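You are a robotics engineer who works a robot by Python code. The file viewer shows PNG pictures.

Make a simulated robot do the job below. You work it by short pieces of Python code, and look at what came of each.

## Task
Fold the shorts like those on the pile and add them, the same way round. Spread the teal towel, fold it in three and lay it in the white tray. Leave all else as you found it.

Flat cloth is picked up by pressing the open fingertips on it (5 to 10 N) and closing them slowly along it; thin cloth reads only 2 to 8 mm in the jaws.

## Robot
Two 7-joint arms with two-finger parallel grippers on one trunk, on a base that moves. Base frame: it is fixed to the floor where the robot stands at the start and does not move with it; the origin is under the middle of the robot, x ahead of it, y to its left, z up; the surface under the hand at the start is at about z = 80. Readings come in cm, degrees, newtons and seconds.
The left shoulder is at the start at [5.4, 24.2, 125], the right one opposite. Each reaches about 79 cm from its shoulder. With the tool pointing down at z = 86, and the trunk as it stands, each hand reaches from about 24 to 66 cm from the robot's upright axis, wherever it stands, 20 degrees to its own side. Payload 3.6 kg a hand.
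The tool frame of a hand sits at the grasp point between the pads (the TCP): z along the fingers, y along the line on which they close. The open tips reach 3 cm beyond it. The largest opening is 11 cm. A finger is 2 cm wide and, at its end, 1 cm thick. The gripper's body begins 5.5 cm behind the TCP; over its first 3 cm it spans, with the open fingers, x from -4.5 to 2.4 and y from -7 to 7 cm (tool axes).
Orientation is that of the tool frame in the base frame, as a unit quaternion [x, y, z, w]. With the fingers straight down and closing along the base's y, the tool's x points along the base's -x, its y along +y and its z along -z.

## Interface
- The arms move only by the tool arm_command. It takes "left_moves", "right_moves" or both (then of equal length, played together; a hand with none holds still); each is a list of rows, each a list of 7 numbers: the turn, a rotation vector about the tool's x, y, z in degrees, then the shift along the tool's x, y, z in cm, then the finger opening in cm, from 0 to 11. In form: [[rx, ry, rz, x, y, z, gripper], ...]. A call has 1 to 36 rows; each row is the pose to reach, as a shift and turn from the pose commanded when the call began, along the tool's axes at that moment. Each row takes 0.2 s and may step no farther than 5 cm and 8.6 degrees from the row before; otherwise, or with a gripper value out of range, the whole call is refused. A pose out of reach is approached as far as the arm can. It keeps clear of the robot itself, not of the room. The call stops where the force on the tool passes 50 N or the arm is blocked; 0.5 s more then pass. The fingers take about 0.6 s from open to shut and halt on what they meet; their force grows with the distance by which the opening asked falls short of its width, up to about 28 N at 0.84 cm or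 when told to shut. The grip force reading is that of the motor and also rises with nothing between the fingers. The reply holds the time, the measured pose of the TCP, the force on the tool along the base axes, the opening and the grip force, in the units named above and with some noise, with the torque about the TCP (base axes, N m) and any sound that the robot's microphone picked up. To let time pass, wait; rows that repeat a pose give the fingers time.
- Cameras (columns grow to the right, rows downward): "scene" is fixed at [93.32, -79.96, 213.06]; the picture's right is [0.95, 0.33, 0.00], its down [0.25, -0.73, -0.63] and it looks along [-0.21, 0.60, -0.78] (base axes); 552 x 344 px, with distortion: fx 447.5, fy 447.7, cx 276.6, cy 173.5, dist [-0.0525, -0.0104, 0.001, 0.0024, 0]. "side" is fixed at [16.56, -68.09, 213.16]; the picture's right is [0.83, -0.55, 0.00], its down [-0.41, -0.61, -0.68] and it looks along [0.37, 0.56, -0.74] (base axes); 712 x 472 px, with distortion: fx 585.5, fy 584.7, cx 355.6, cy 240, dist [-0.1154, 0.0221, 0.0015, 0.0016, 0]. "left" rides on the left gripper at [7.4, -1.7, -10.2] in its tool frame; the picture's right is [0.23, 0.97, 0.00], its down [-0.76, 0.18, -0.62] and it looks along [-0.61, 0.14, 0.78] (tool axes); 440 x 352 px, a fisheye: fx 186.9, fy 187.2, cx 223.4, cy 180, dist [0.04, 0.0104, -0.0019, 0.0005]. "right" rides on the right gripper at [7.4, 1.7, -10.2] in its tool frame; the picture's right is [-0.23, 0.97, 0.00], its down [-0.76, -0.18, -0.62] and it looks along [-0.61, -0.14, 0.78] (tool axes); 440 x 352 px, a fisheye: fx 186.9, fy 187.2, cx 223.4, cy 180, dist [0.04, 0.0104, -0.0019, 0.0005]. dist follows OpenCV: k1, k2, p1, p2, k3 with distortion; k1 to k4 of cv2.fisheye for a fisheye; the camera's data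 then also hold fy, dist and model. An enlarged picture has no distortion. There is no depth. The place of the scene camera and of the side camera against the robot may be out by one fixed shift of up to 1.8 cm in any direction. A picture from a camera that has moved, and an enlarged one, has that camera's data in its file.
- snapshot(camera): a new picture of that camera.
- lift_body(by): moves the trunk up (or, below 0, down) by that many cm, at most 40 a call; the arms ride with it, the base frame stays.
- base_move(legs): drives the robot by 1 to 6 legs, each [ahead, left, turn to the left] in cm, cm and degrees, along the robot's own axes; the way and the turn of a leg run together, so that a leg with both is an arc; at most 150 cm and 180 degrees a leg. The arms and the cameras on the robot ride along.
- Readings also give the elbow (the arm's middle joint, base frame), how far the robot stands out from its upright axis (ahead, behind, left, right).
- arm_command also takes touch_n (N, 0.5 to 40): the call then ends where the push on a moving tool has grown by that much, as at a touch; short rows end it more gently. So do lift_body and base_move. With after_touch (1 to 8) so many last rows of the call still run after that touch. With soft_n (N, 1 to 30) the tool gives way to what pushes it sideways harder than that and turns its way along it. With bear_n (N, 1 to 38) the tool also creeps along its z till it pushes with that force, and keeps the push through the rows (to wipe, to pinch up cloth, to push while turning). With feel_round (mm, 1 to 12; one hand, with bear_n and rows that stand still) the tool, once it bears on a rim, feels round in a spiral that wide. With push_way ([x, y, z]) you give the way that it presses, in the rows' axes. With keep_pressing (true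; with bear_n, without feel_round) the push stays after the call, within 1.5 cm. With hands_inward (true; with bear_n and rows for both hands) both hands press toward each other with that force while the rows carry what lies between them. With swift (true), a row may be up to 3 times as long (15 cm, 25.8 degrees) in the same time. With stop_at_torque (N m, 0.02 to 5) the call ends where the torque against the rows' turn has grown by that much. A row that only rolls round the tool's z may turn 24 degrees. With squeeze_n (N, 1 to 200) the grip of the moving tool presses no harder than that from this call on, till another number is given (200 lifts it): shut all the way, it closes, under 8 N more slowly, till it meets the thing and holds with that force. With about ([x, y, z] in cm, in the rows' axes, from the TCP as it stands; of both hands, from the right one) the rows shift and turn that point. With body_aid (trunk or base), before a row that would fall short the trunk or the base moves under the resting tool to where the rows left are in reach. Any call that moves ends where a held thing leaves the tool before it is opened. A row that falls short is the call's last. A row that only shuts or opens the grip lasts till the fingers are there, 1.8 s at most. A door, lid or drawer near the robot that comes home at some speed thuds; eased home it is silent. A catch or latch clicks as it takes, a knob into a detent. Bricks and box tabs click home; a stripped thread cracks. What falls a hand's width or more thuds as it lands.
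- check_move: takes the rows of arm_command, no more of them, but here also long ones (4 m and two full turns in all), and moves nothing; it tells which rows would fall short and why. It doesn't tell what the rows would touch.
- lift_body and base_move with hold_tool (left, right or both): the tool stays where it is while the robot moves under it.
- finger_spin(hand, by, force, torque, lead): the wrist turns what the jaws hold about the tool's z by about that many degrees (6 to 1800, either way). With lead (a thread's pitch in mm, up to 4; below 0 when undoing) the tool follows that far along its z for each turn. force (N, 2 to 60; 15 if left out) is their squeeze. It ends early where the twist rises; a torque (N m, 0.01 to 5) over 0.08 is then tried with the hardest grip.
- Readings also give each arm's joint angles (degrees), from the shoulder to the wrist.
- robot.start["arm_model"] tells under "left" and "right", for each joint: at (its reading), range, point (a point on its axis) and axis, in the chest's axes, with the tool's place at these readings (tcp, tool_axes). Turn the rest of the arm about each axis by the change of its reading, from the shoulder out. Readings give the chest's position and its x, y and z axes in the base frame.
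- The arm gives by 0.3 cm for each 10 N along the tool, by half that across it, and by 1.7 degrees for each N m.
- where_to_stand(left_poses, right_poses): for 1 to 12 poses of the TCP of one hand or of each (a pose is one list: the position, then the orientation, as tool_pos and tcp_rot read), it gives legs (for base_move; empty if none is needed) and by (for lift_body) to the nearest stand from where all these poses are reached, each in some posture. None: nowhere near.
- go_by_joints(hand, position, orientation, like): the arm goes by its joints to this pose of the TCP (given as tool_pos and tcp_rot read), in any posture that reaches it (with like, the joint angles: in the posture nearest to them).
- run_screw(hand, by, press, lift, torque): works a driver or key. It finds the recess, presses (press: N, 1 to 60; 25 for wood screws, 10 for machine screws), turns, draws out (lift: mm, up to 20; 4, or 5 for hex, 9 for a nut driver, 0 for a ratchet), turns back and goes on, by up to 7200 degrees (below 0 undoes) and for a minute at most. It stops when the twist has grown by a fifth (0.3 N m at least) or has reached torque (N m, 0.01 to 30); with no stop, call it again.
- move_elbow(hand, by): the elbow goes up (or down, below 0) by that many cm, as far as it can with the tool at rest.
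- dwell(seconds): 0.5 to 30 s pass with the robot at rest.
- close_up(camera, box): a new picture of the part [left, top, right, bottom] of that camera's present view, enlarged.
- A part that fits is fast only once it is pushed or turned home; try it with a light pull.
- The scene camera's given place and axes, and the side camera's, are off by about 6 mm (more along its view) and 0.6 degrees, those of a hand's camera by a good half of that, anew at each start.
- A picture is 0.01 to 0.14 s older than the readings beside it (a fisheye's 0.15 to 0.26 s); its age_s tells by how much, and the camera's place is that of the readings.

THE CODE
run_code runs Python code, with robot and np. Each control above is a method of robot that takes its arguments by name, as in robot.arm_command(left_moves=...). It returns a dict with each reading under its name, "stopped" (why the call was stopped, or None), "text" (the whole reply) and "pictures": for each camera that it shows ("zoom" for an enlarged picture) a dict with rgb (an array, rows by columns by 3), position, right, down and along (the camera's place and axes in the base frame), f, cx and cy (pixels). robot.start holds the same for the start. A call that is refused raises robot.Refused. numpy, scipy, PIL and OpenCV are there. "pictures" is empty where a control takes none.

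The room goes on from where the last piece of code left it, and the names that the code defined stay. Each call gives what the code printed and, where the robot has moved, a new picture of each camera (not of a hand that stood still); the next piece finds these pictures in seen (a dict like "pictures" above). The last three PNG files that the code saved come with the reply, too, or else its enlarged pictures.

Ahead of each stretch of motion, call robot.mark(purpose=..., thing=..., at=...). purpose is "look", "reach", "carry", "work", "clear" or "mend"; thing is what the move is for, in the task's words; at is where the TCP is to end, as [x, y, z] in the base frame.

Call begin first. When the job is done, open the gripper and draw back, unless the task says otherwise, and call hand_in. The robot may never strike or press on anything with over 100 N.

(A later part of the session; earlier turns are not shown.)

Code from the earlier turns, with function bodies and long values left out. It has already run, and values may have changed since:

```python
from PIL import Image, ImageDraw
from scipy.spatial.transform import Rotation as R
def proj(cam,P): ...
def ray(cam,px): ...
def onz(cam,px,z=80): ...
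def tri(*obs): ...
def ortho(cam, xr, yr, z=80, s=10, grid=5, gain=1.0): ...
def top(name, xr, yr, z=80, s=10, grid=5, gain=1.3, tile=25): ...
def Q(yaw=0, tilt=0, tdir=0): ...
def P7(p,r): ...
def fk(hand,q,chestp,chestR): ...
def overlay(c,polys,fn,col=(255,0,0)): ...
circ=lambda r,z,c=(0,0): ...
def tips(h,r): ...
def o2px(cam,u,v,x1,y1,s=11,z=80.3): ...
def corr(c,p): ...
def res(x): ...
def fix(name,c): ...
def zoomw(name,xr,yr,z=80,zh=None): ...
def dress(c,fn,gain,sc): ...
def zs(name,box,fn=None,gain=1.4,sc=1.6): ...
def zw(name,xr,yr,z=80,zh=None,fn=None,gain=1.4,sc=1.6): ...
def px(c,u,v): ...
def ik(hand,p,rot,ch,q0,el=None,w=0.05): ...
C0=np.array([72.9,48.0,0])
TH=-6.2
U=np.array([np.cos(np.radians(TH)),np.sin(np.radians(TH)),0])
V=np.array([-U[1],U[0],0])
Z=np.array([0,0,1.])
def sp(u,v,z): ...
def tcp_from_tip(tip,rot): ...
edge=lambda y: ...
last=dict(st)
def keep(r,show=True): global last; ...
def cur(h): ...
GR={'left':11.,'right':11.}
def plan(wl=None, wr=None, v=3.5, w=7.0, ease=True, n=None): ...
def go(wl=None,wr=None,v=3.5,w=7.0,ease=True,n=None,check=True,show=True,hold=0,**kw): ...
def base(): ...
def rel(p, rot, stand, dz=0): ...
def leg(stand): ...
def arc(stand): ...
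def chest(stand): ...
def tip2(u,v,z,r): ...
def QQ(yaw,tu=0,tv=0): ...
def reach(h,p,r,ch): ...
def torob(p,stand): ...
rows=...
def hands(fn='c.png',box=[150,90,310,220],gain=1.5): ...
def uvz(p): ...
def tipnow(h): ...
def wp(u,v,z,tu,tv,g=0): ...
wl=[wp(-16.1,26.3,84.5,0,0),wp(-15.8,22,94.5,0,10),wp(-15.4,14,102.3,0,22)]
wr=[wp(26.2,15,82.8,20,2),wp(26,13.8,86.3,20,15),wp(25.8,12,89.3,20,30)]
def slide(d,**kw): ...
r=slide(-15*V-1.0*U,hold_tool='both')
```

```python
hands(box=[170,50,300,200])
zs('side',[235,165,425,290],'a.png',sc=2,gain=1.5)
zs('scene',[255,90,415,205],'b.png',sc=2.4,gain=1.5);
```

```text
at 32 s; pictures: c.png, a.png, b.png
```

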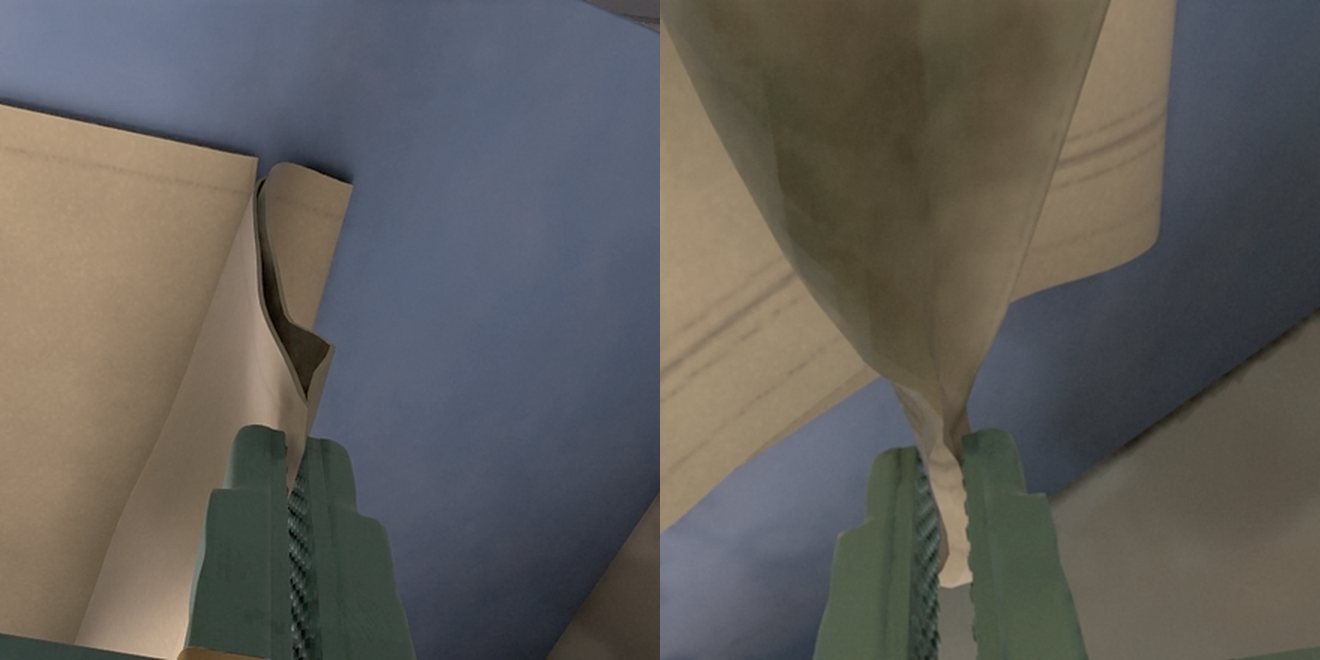

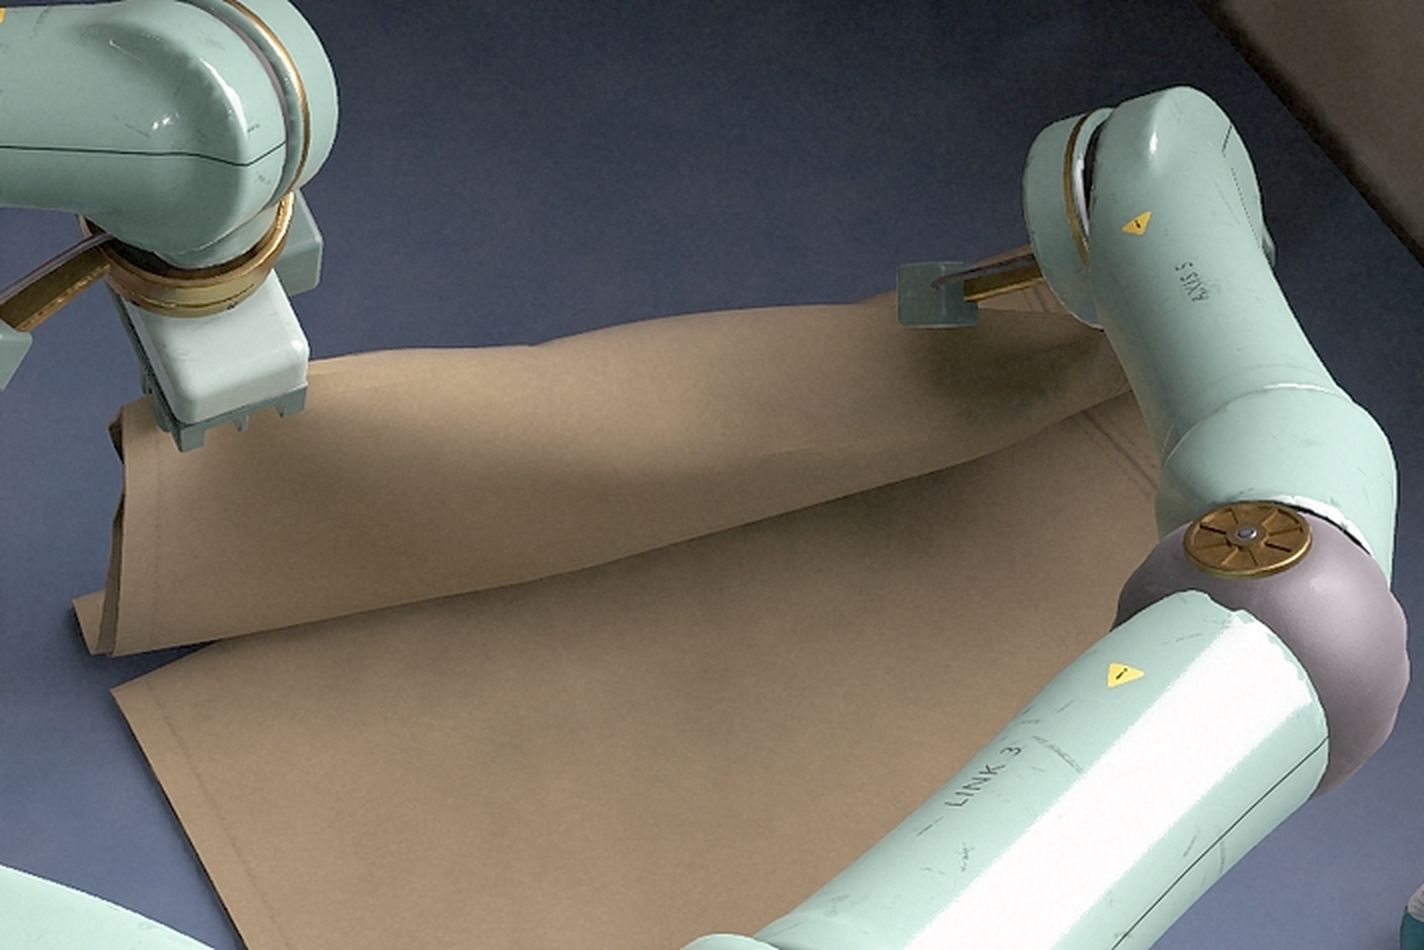

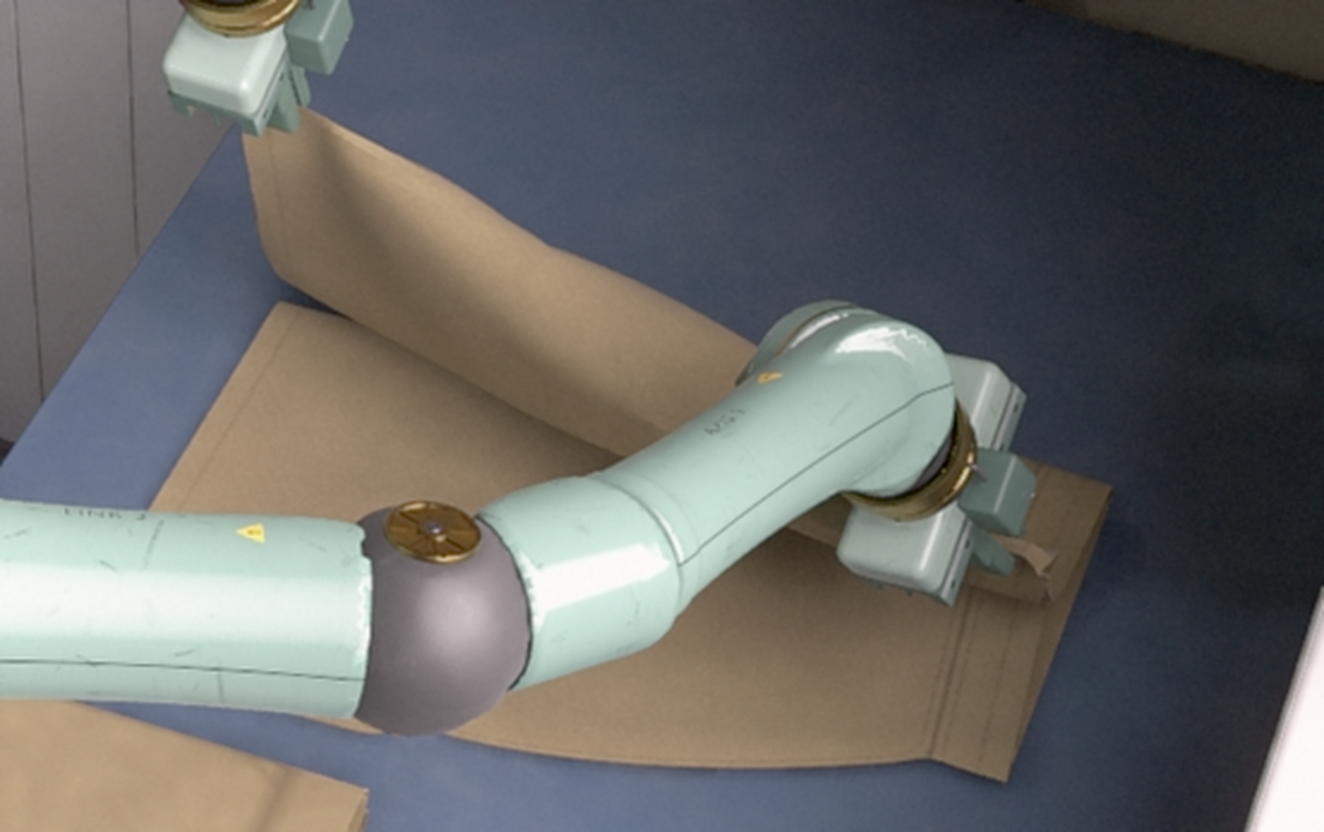

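```python
A=zs('side',[235,165,425,290],None,sc=2,gain=1.5); Bz=zs('scene',[255,90,415,205],None,sc=2.4,gain=1.5)
def on(c,u,v,z): return onz(*px(c,u,v),z)
print('leg inner corner',uvz(on(A,75,598,80.4)),'right leg inner',uvz(on(A,111,690,80.4)))
print('fold corner',uvz(on(Bz,1112,487,81)),'WR',uvz(on(Bz,1006,781,80.8)))
Rz_=zs('right',[170,50,300,200],None,1.5,1.5); Lz_=zs('left',[170,50,300,200],None,1.5,1.5)
p,e=tri(px(Bz,1112,487),px(Rz_,1158-660,240)); print('fold corner',uvz(p),e)
for uv in [(515,0),(505,130)]: print(uvz(on(Rz_,*uv,81)))
p,e=tri(px(A,75,598),px(Lz_,353,184)); print('leg inner',uvz(p),e)
p,e=tri(px(A,108,426),px(Lz_,332,345)); print('leg outer',uvz(p),e)
p,e=tri(px(A,100,654),px(Lz_,275,165)); print('leg bend',uvz(p),e)
ortho(robot.snapshot(camera='right')['pictures']['right'],(75,110),(15,60),s=20,z=81,gain=1.5).save('a.png')
```

```text
leg inner corner [-18.31   1.95  80.4 ] right leg inner [-18.75  -3.51  80.4 ]
fold corner [29.08  2.19 81.  ] WR [ 29.37 -19.58  80.8 ]
fold corner [29.15  0.48 82.65] [np.float64(0.0948978481672861), np.float64(0.09489784816729072)]
[23.36  2.07 81.  ]
[26.81  2.03 81.  ]
leg inner [-18.57   1.98  80.4 ] [np.float64(0.26188114008761426), np.float64(0.2618811400876094)]
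leg outer [-17.94  -8.19  99.5 ] [np.float64(0.039460348238359616), np.float64(0.039460348238371204)]
leg bend [-18.95  -2.92  82.05] [np.float64(0.17680017590027775), np.float64(0.1768001759002579)]
at 32 s; pictures: a.png
```

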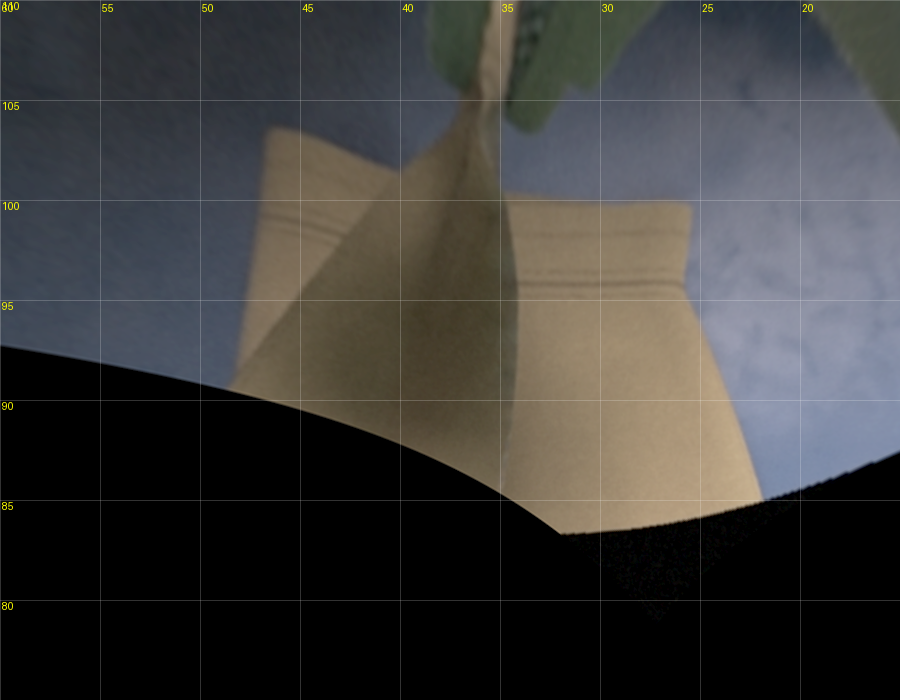

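```python
wl=[wp(-15.9,-18,97.5,0,24),wp(-16.1,-24,90,0,27),wp(-16.3,-27.5,83.2,0,28)]
wr=[wp(25.9,-13,87.5,20,30),wp(26.1,-13.8,85.3,20,30),wp(26.3,-14.4,83.0,20,30)]
robot.mark(purpose='work',thing='shorts: fold the left half over the right',at=wl[-1][0].tolist())
go(wl,wr,v=2.2)
hands(box=[120,40,330,220])
top('scene',(45,107),(10,60),s=14,tile=40,z=80.8,gain=1.5).save('a.png')
top('side',(45,107),(10,60),s=14,tile=40,z=80.8,gain=1.5).save('b.png')
```

```text
t 35.5 stopped: None base [21.71, -0.93, 49.7] chest [25.34, 3.52, 118.11]
  left [53.63, 21.15, 85.82] F [-0.5, -0.7, 0.6] open 0.27 gf 6.1 elb [35.91, 33.92, 112.11] q [89.3, -18.8, -111.0, 86.3, 103.5, -115.7, 92.7]
  right [96.3, 29.65, 85.4] F [-1.8, -0.7, 0.4] open 0.82 gf 27.7 elb [74.09, -1.31, 110.91] q [84.8, 36.5, -98.9, 49.7, -114.3, 42.1, -105.9]
   ["left joints allow a turn about the tool's z of: [270.0, -80.0]", "right joints allow a turn about the tool's z of: [300.0, -70.0]"]
at 36 s; pictures: scene, right, left, side, c.png, a.png, b.png
```

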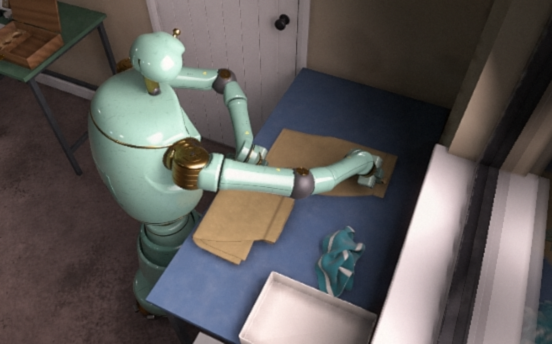

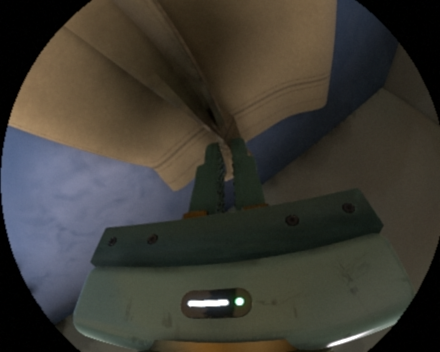

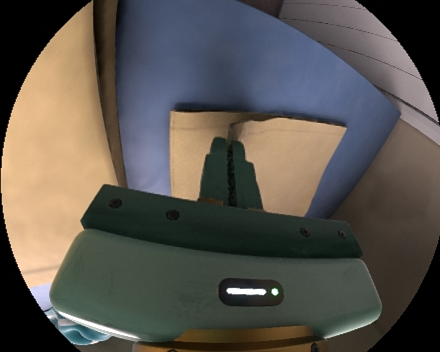

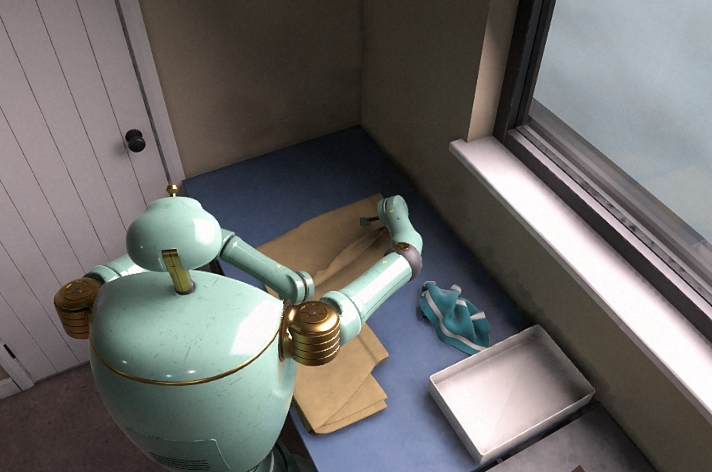

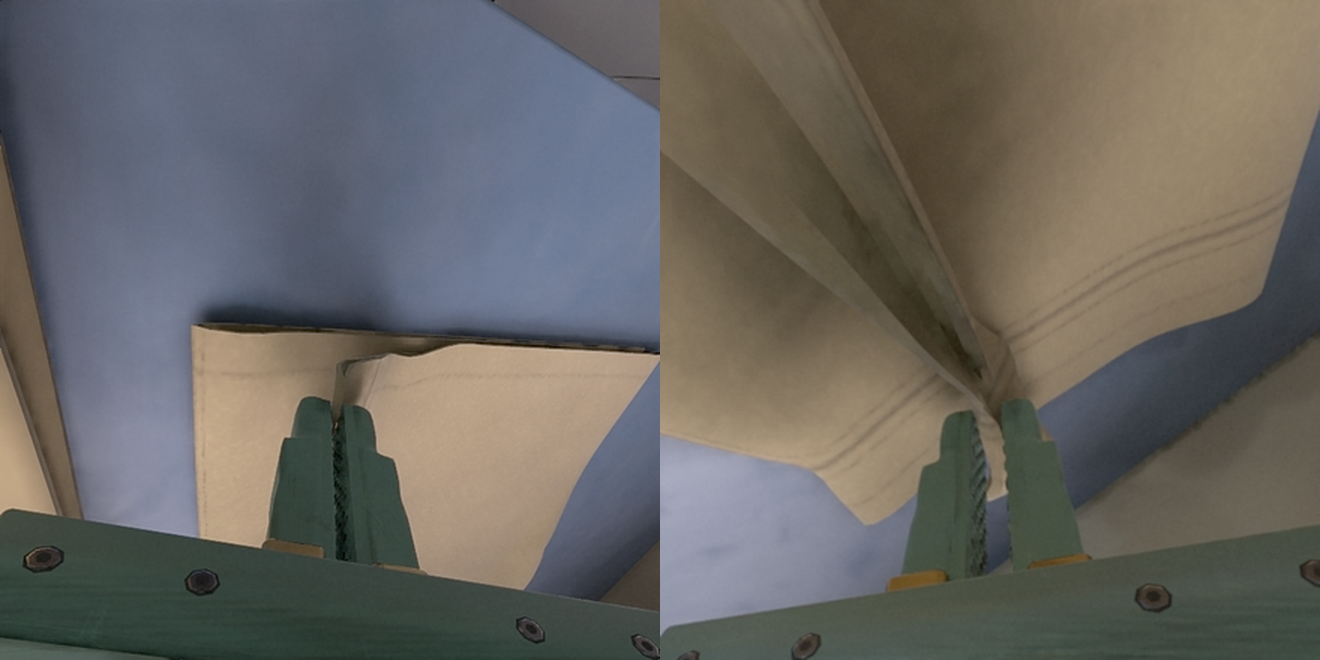

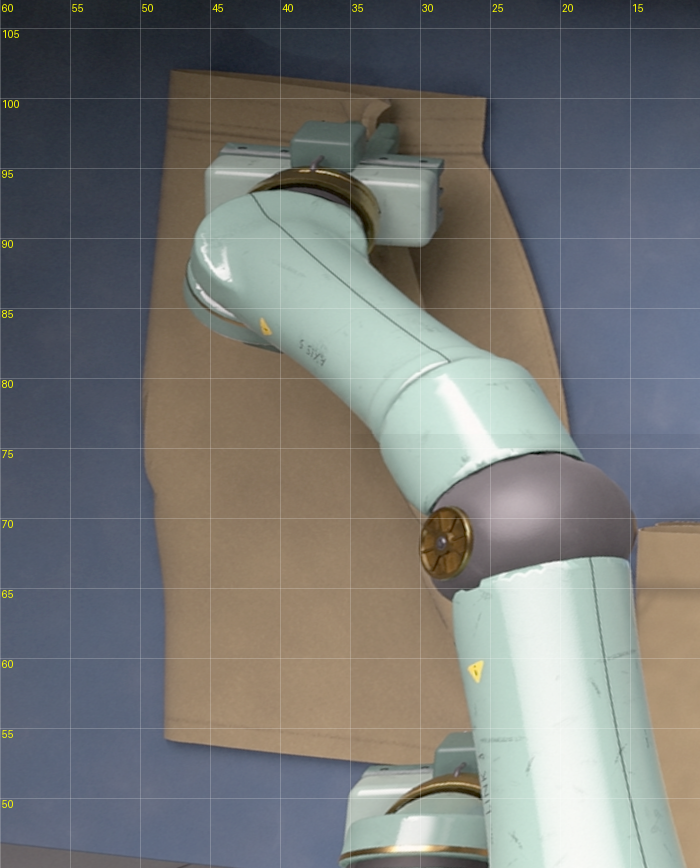

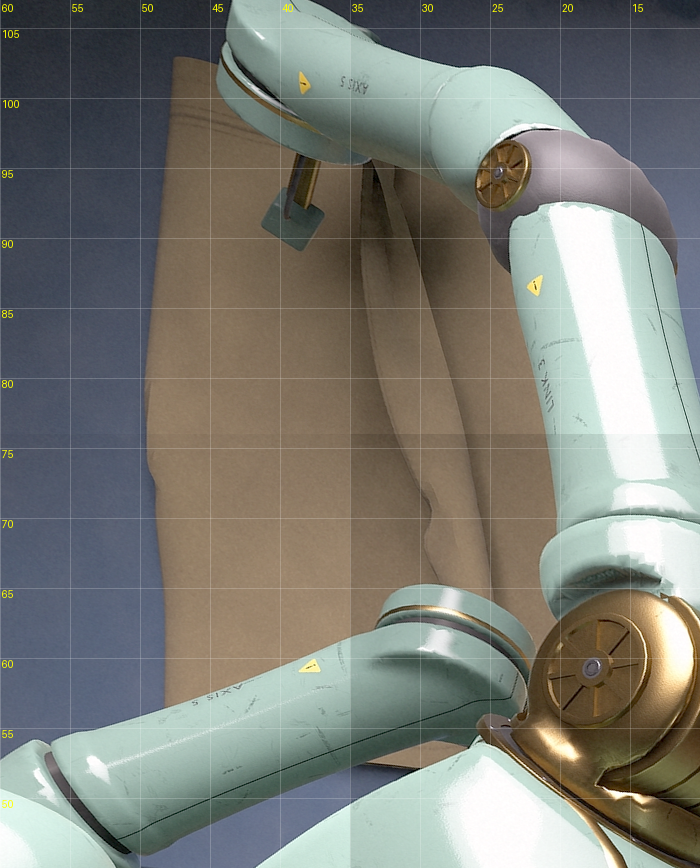

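```python
robot.mark(purpose='work',thing='shorts: fold the left half over the right',at=wp(-16.5,-29.6,82.6,0,28)[0].tolist())
r=go([wp(-16.5,-29.6,82.6,0,28)],[wp(26.4,-15.7,82.6,20,30)],v=1.0,show=False)
robot.mark(purpose='clear',thing='shorts',at=wp(-16,-33,90,0,20)[0].tolist())
rows=[[0,0,0,0,0,0,g] for g in (1.6,2.2,2.2)]
keep(robot.arm_command(left_moves=rows,right_moves=rows),False); GR.update(left=2.2,right=2.2)
go([wp(-16.5,-32,83.6,0,26,2.2),wp(-16,-33.5,86,0,22,2.2),wp(-14,-32,91,0,12,3)],[wp(26.3,-18.5,83.0,20,28,2.2),wp(26,-21.5,84.5,20,24,2.2),wp(23,-24,91,18,15,3)],v=1.8)
hands(box=[100,20,350,220])
top('scene',(45,107),(10,60),s=14,tile=40,z=80.8,gain=1.5).save('a.png')
top('side',(45,107),(10,60),s=14,tile=40,z=80.8,gain=1.5).save('b.png')
```

```text
t 45.5 stopped: None base [21.71, -0.93, 49.7] chest [25.35, 3.51, 118.06]
  left [55.39, 17.1, 93.89] F [-2.2, -0.7, 1.0] open 2.96 gf 0.1 elb [35.72, 34.79, 113.61] q [90.9, -17.0, -93.3, 86.8, 115.3, -120.4, 88.7]
  right [92.11, 21.06, 93.66] F [-0.6, -0.1, 0.0] open 2.82 gf 0.1 elb [76.31, -9.51, 118.19] q [102.4, 52.8, -108.1, 80.5, -123.3, 70.0, -106.9]
   ["left joints allow a turn about the tool's z of: [280.0, -100.0]", "right joints allow a turn about the tool's z of: [300.0, -70.0]"]
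at 45 s; pictures: scene, right, left, side, c.png, a.png, b.png
```

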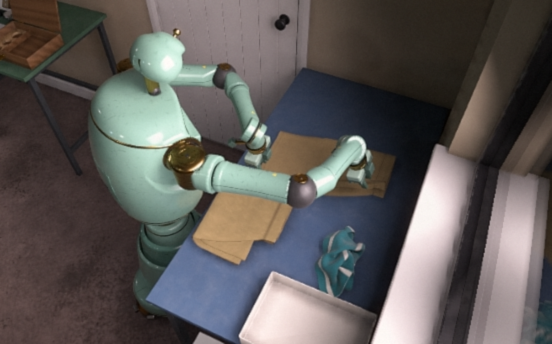

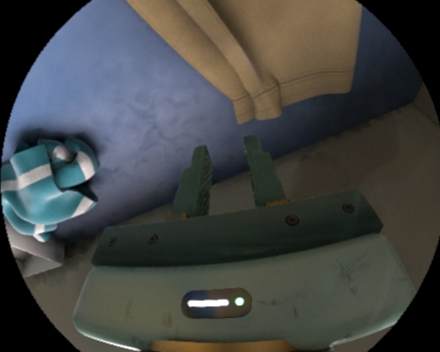

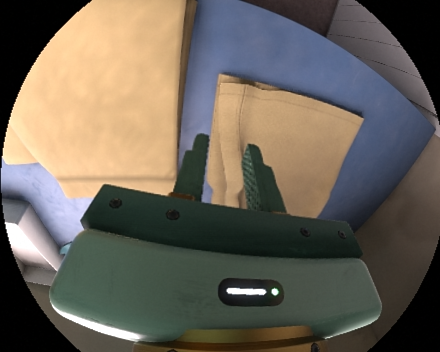

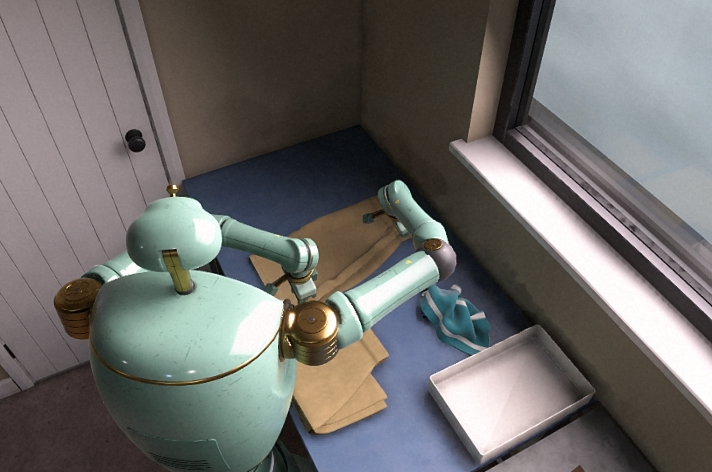

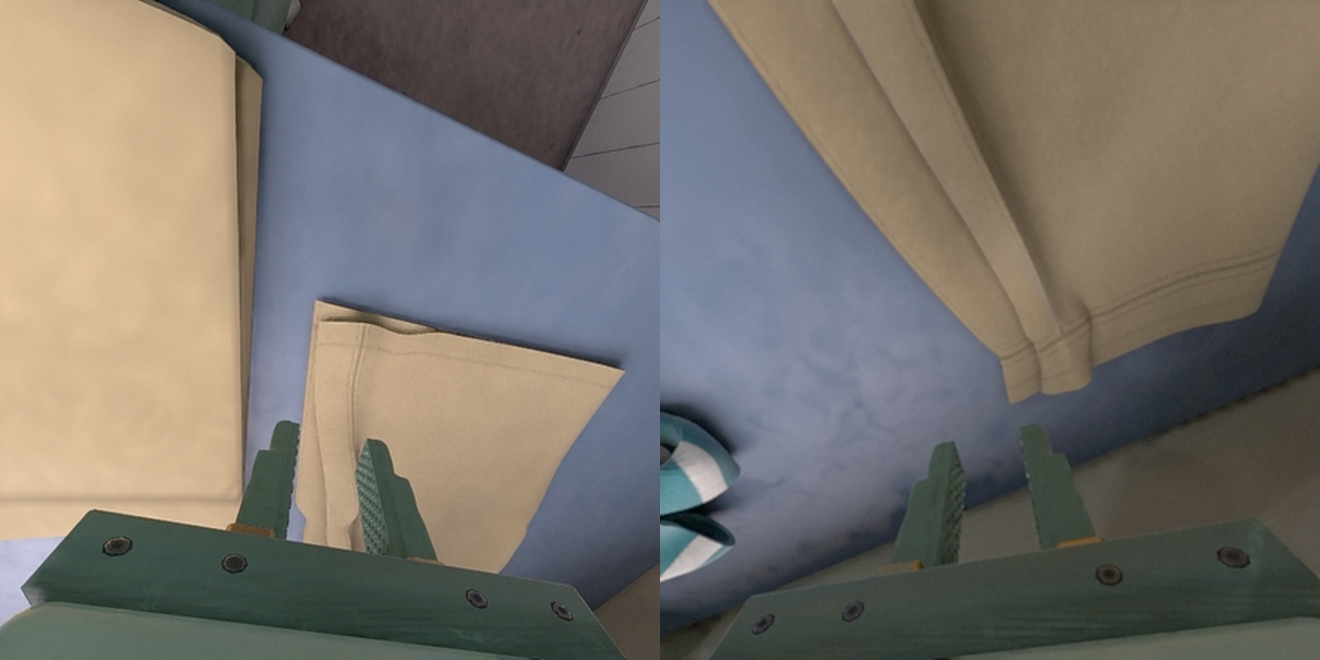

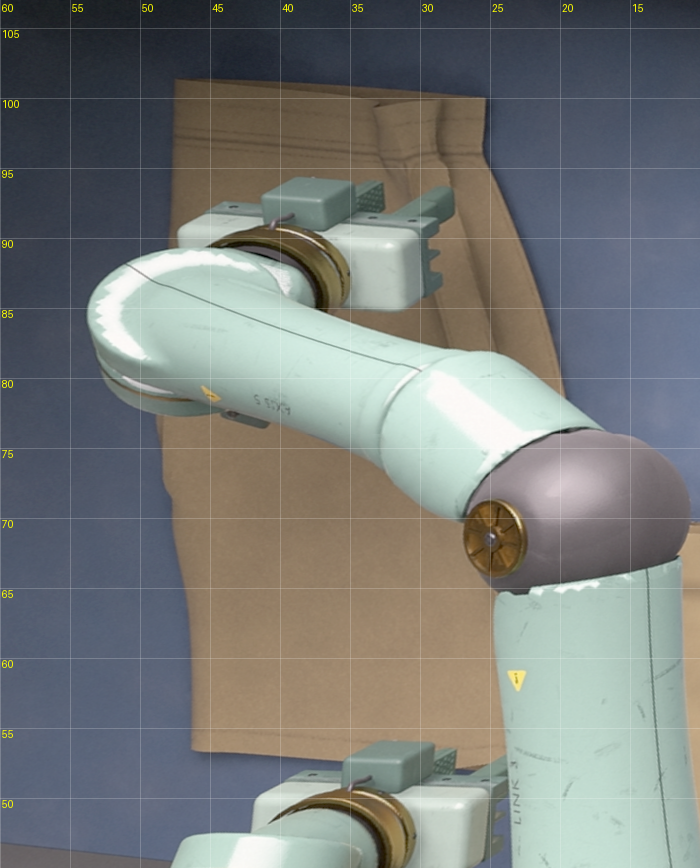

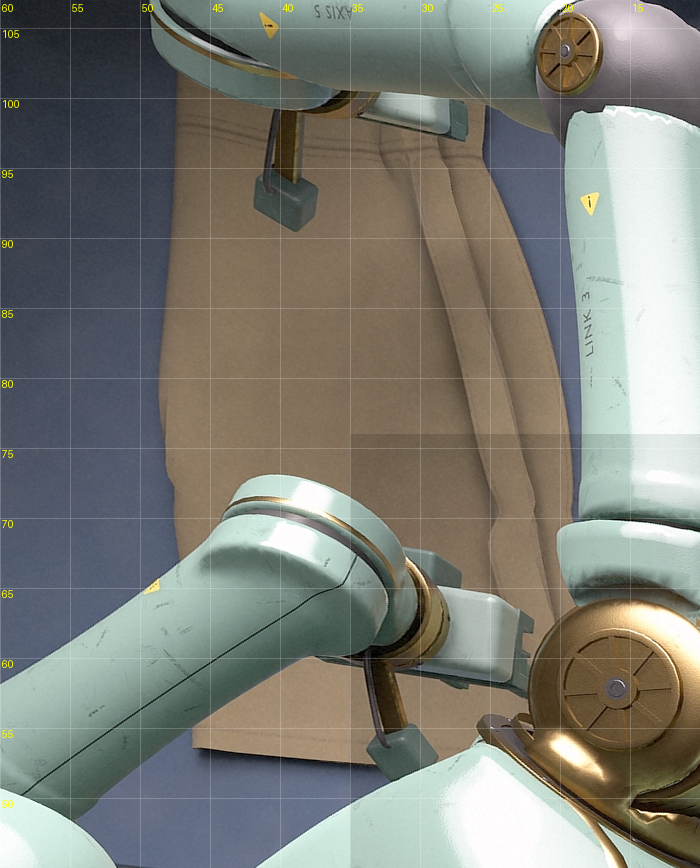

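```python
Rz_=zs('right',[170,0,320,135],'a.png',1.6,2.4); Lz_=zs('left',[195,55,315,215],'b.png',1.0,2.4)
Bz=zs('scene',[335,150,405,205],'c.png',1.8,2)
```

```text
at 45 s; pictures: a.png, b.png, c.png
```

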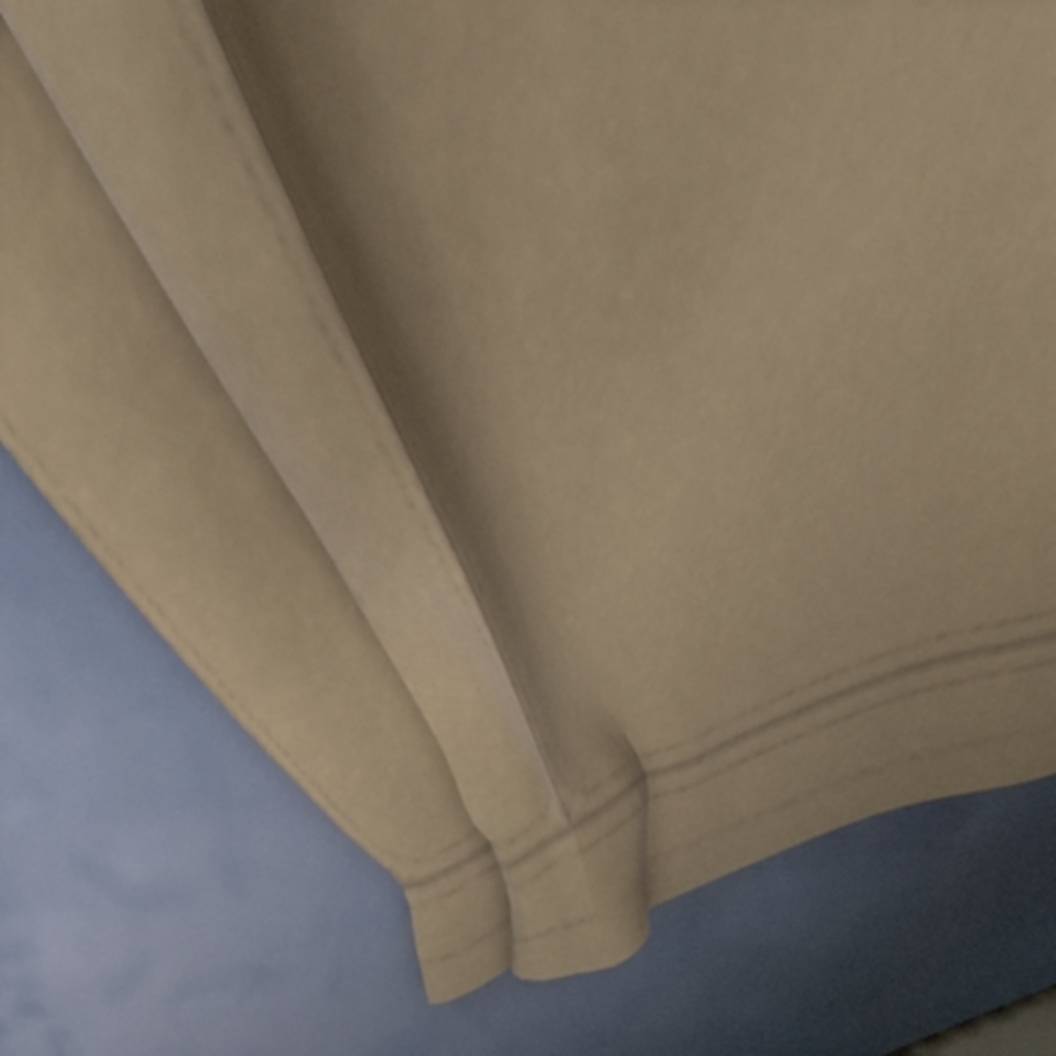

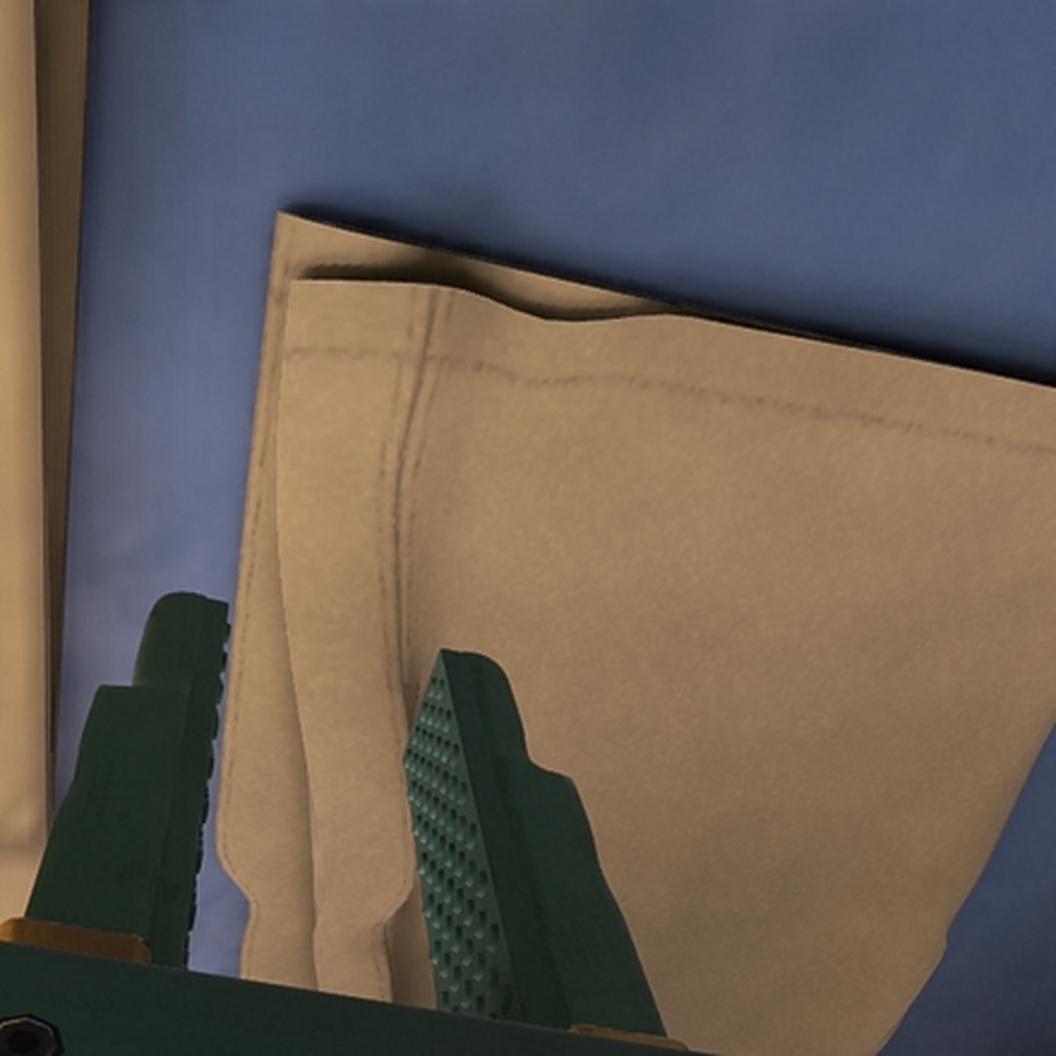

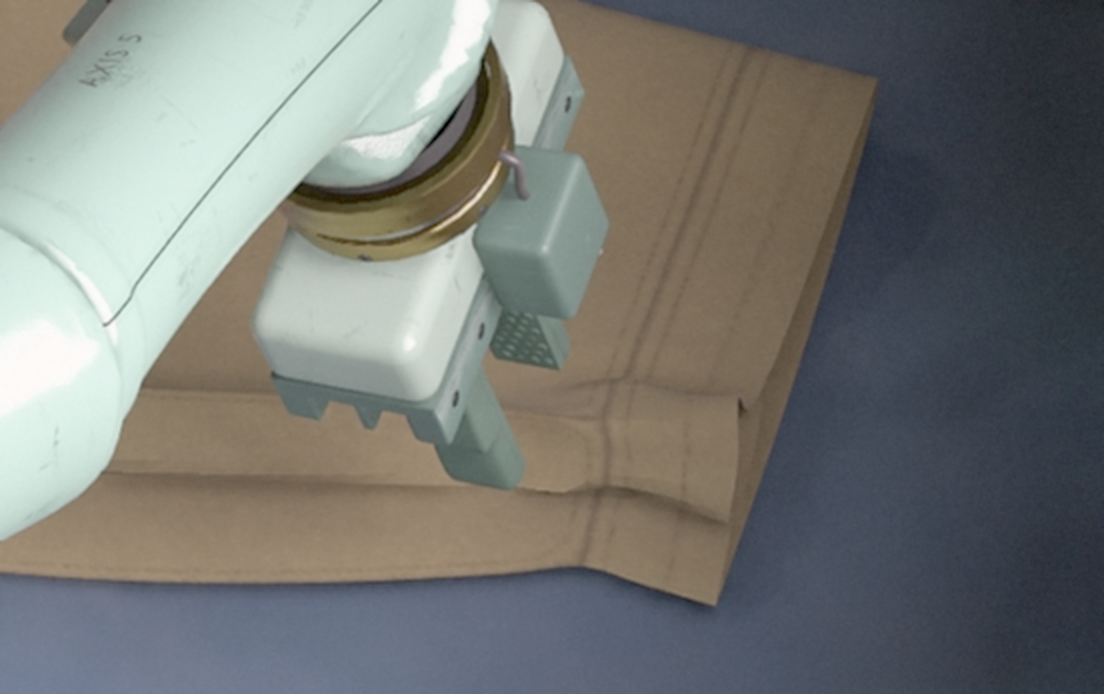

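```python
A=zs('side',[300,205,400,305],'a.png',1.6,2)
Lz2=zs('left',[200,110,330,230],'b.png',1.0,2.4)
p,e=tri(px(Rz_,568,822),px(Bz,607,418)); print('seam at waistband',uvz(p),e)
p,e=tri(px(Rz_,495,850),px(Bz,606,486)); print('outer fold at waistband',uvz(p),e)
p,e=tri(px(Rz_,645,775),px(Bz,628,380)); print('inner at waistband',uvz(p),e)
p,e=tri(px(Rz_,408,886),px(Bz,586,566)); print('lower seam at waistband',uvz(p),e)
p,e=tri(px(Rz_,430,1002),px(Bz,717,604)); print('lower corner',uvz(p),e)
```

```text
seam at waistband [ 24.57 -15.52  82.16] [np.float64(0.17250889705557418), np.float64(0.17250889705557038)]
outer fold at waistband [ 25.21 -17.13  81.12] [np.float64(0.1607605637882908), np.float64(0.1607605637882991)]
inner at waistband [ 24.69 -12.99  81.26] [np.float64(0.08093559055585384), np.float64(0.08093559055585116)]
lower seam at waistband [ 25.54 -19.58  80.47] [np.float64(0.03215237326766102), np.float64(0.03215237326766408)]
lower corner [ 29.43 -19.57  80.7 ] [np.float64(0.10258129735534376), np.float64(0.10258129735534247)]
at 45 s; pictures: a.png, b.png
```

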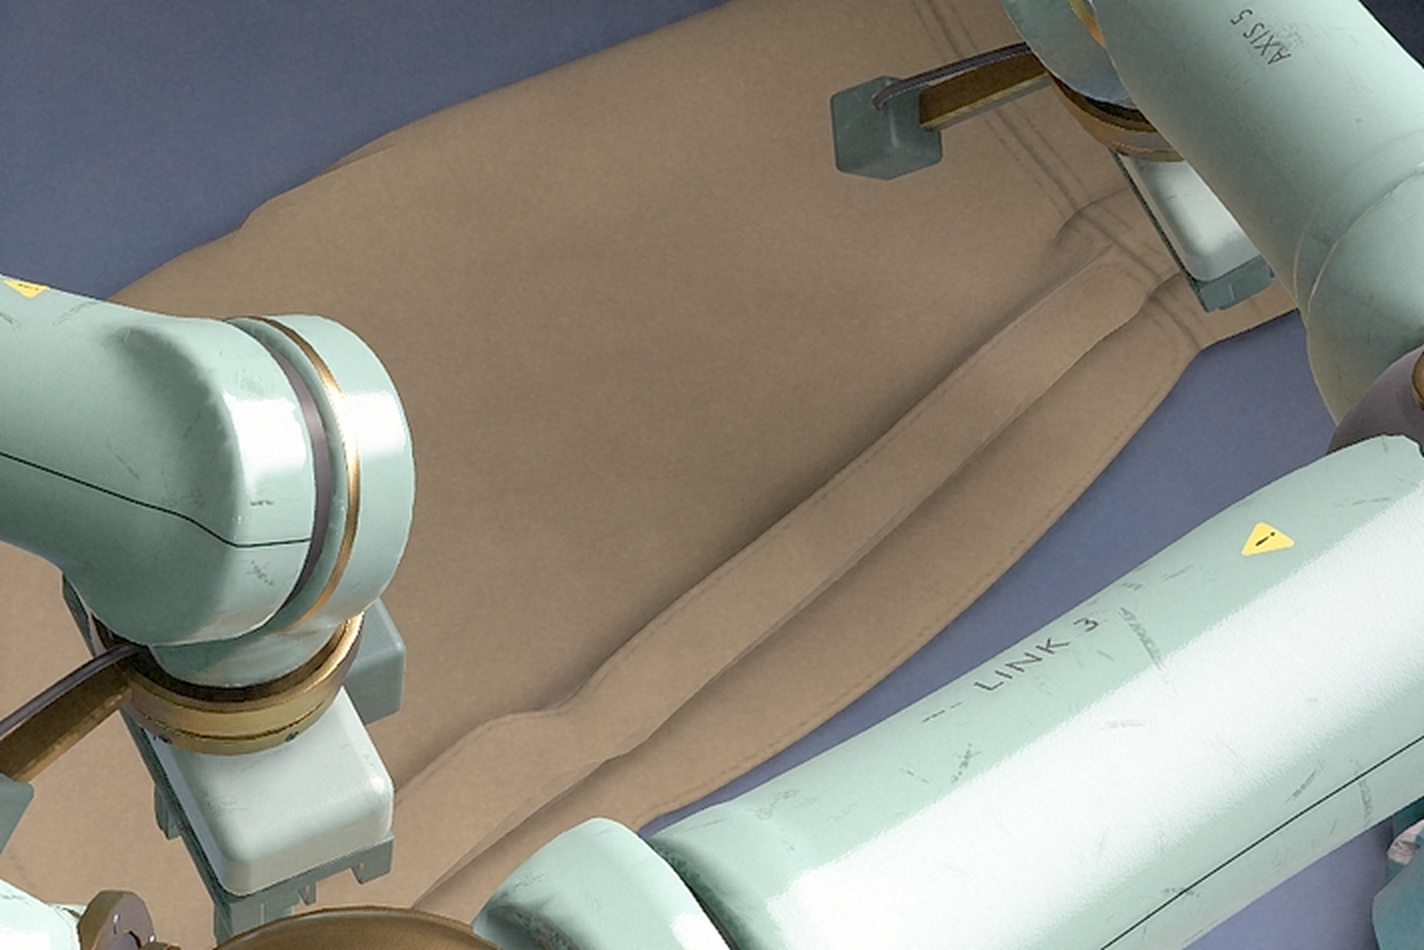

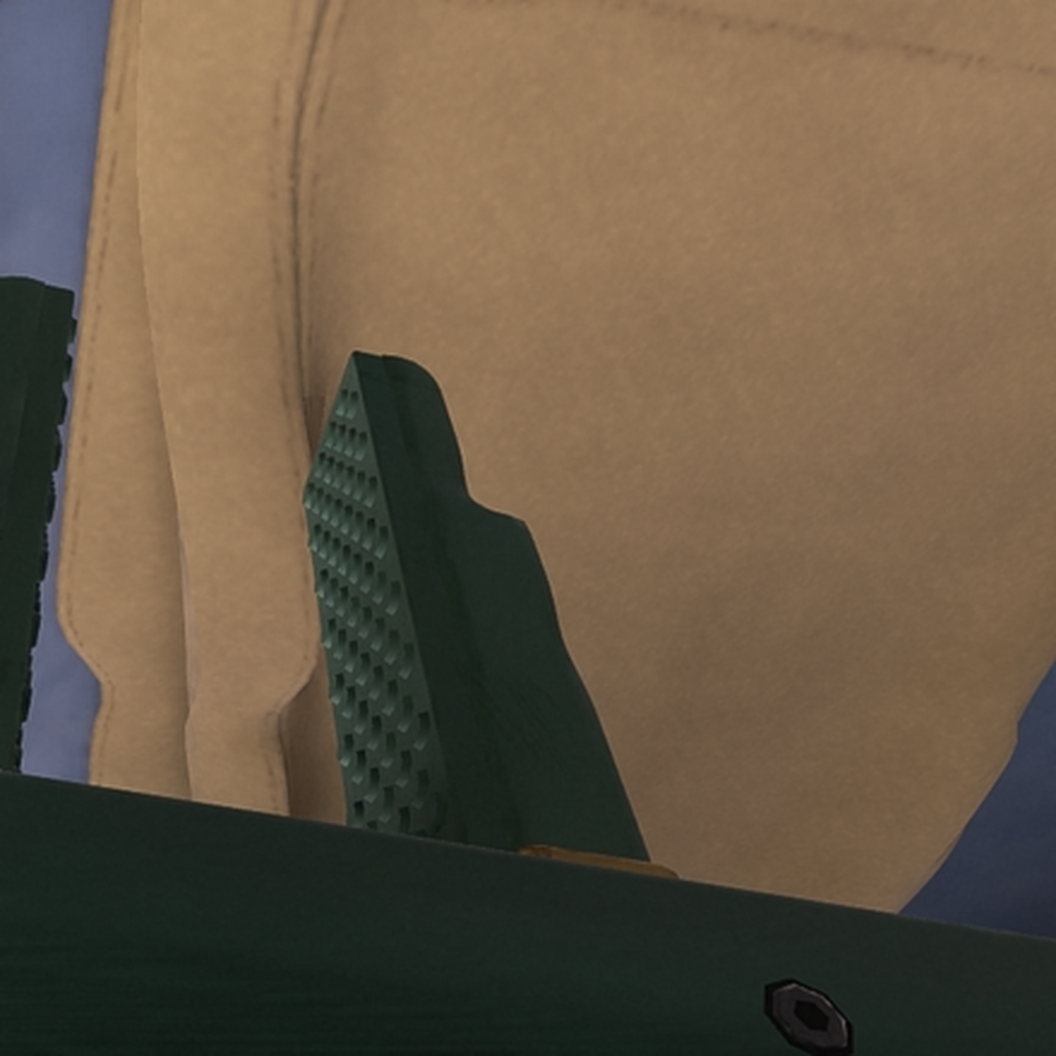

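```python
p,e=tri(px(A,560,710),px(Lz2,282,712)); print('notch',uvz(p),e)
p,e=tri(px(A,485,723),px(Lz2,316,662)); print('notch bump',uvz(p),e)
p,e=tri(px(A,1110,252),px(Rz_,568,822)); print('seam at band',uvz(p),e)
def curve_tri(c1,pts1,c2,poly2):
    poly=np.array(poly2,float); tt=np.linspace(0,len(poly)-1,200); P2=np.c_[np.interp(tt,range(len(poly)),poly[:,0]),np.interp(tt,range(len(poly)),poly[:,1])]
    for a in pts1:
        best=min((tri(px(c1,*a),px(c2,*b)) for b in P2),key=lambda x:x[1][0]); print(a,uvz(best[0]),round(best[1][0],2))
print('free edge, seen at z=82')
for a in [(400,795),(620,655),(740,552),(850,462),(960,365),(1040,297)]: print(uvz(on(A,*a,82.0)))
print('root, z=81')
for a in [(430,895),(620,757),(750,655),(880,540),(1020,400),(1140,310)]: print(uvz(on(A,*a,81.0)))
print('right cam free edge z=82'); 
for a in [(205,0),(300,230),(400,440),(480,610)]: print(uvz(on(Rz_,*a,82.0)),uvz(on(Rz_,*a,81.5)))
print('hem'); 
for a in [(440,285),(402,460),(405,640)]: print(uvz(on(Lz_,*a,81.5)))
for a in [(292,280),(278,440),(300,720),(280,212)]: print(uvz(on(Lz_,*a,80.8)))
```

```text
notch [-5.000e-02 -2.391e+01  8.108e+01] [np.float64(0.0886268540613994), np.float64(0.08862685406136833)]
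notch bump [ -2.64 -24.1   82.09] [np.float64(0.06698491855271983), np.float64(0.06698491855271037)]
seam at band [ 23.84 -16.11  82.79] [np.float64(0.1625484371560246), np.float64(0.1625484371560295)]
free edge, seen at z=82
[ -6.1  -25.45  82.  ]
[  2.19 -23.59  82.  ]
[  7.37 -21.58  82.  ]
[ 12.18 -19.84  82.  ]
[ 17.29 -17.77  82.  ]
[ 21.05 -16.33  82.  ]
root, z=81
[ -6.6  -28.56  81.  ]
[  0.76 -26.46  81.  ]
[  6.13 -24.69  81.  ]
[ 11.92 -22.4   81.  ]
[ 18.74 -19.22  81.  ]
[ 24.17 -17.54  81.  ]
right cam free edge z=82
[ 11.63 -20.46  82.  ] [ 11.63 -20.34  81.5 ]
[ 13.73 -19.76  82.  ] [ 13.78 -19.62  81.5 ]
[ 16.39 -18.66  82.  ] [ 16.51 -18.5   81.5 ]
[ 19.33 -17.47  82.  ] [ 19.53 -17.27  81.5 ]
hem
[-18.36 -28.2   81.5 ]
[-14.83 -27.96  81.5 ]
[-10.43 -26.52  81.5 ]
[-17.76 -31.06  80.8 ]
[-14.59 -30.67  80.8 ]
[ -7.34 -28.47  80.8 ]
[-18.86 -31.56  80.8 ]
at 45 s; pictures: none, as the robot has not moved
```

```python
ST2=(25,23,25)
dS=np.cos(np.radians(20))*U+np.sin(np.radians(20))*V; nS=np.sin(np.radians(20))*U-np.cos(np.radians(20))*V
rB=Q(TH+20-90)
cL=sp(-1.0,-23.8,0); cR_=sp(17.3,-17.8,0)
def bw(c,s,z,g=10): return (c+s*nS+(z+3)*Z,rB,g)
ch=chest(ST2)
for h,c,q in(('left',cL,last['left_joint angles']),('right',cR_,last['right_joint angles'])):
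    for s in(-2.8,6.5):
        p,r,_=bw(c,s,81.2); qq,e,pts=ik(h,p,r,ch,np.array(q)); print(h,reach(h,p,r,ch),qq.round(0),round(e,2),pts[3].round(0))
robot.mark(purpose='mend',thing='shorts: turned-back side edge',at=bw(cL,-2.8,81.2)[0].tolist())
keep(robot.base_move(legs=[arc(ST2)]))
r=go([bw(cL,-2.8,86),bw(cL,-2.8,81.2)],[bw(cR_,-2.8,86),bw(cR_,-2.8,81.2)],v=3,hold=2)
hands(box=[60,40,380,240])
```

```text
left 53.8 [  75.  -15.  -89.   65.   99. -105.   12.] 0.0 [ 50.  49. 106.]
left 59.8 [ 74. -20. -90.  64.  92. -94.  11.] 4.7 [ 50.  47. 106.]
right 55.2 [  89.   22. -102.   59. -114.   85.  -66.] 0.0 [ 72.   8. 112.]
right 53.4 [  90.   35. -104.   66. -113.   83.  -71.] 0.0 [ 72.   1. 113.]
t 48.6 stopped: None base [24.95, 23.23, 24.4] chest [30.32, 25.35, 118.05]
  left [63.3, 24.76, 93.86] F [-1.8, -0.2, 1.3] open 2.96 gf 0.0 elb [52.99, 49.19, 113.61] q [90.8, -17.0, -93.4, 86.8, 115.2, -120.4, 88.6]
  right [98.17, 12.61, 93.7] F [-0.6, -0.2, 0.1] open 2.82 gf 0.1 elb [70.8, -8.19, 118.19] q [102.5, 52.8, -108.1, 80.5, -123.3, 70.0, -107.0]
t 51.6 stopped: None base [24.94, 23.21, 24.4] chest [30.32, 25.33, 118.0]
  left [68.62, 27.11, 84.18] F [-3.0, 0.6, 3.1] open 9.96 gf 0.0 elb [49.99, 49.29, 103.61] q [69.5, -14.4, -82.2, 67.5, 95.0, -112.7, 15.4]
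  right [87.48, 31.17, 84.22] F [-0.7, -0.1, 0.1] open 10.03 gf 0.0 elb [72.63, 7.91, 112.0] q [88.8, 22.5, -101.1, 60.7, -116.1, 86.1, -65.2]
   ["left joints allow a turn about the tool's z of: [180.0, -160.0]", "right joints allow a turn about the tool's z of: [250.0, -110.0]"]
at 52 s; pictures: scene, right, left, side, c.png
```

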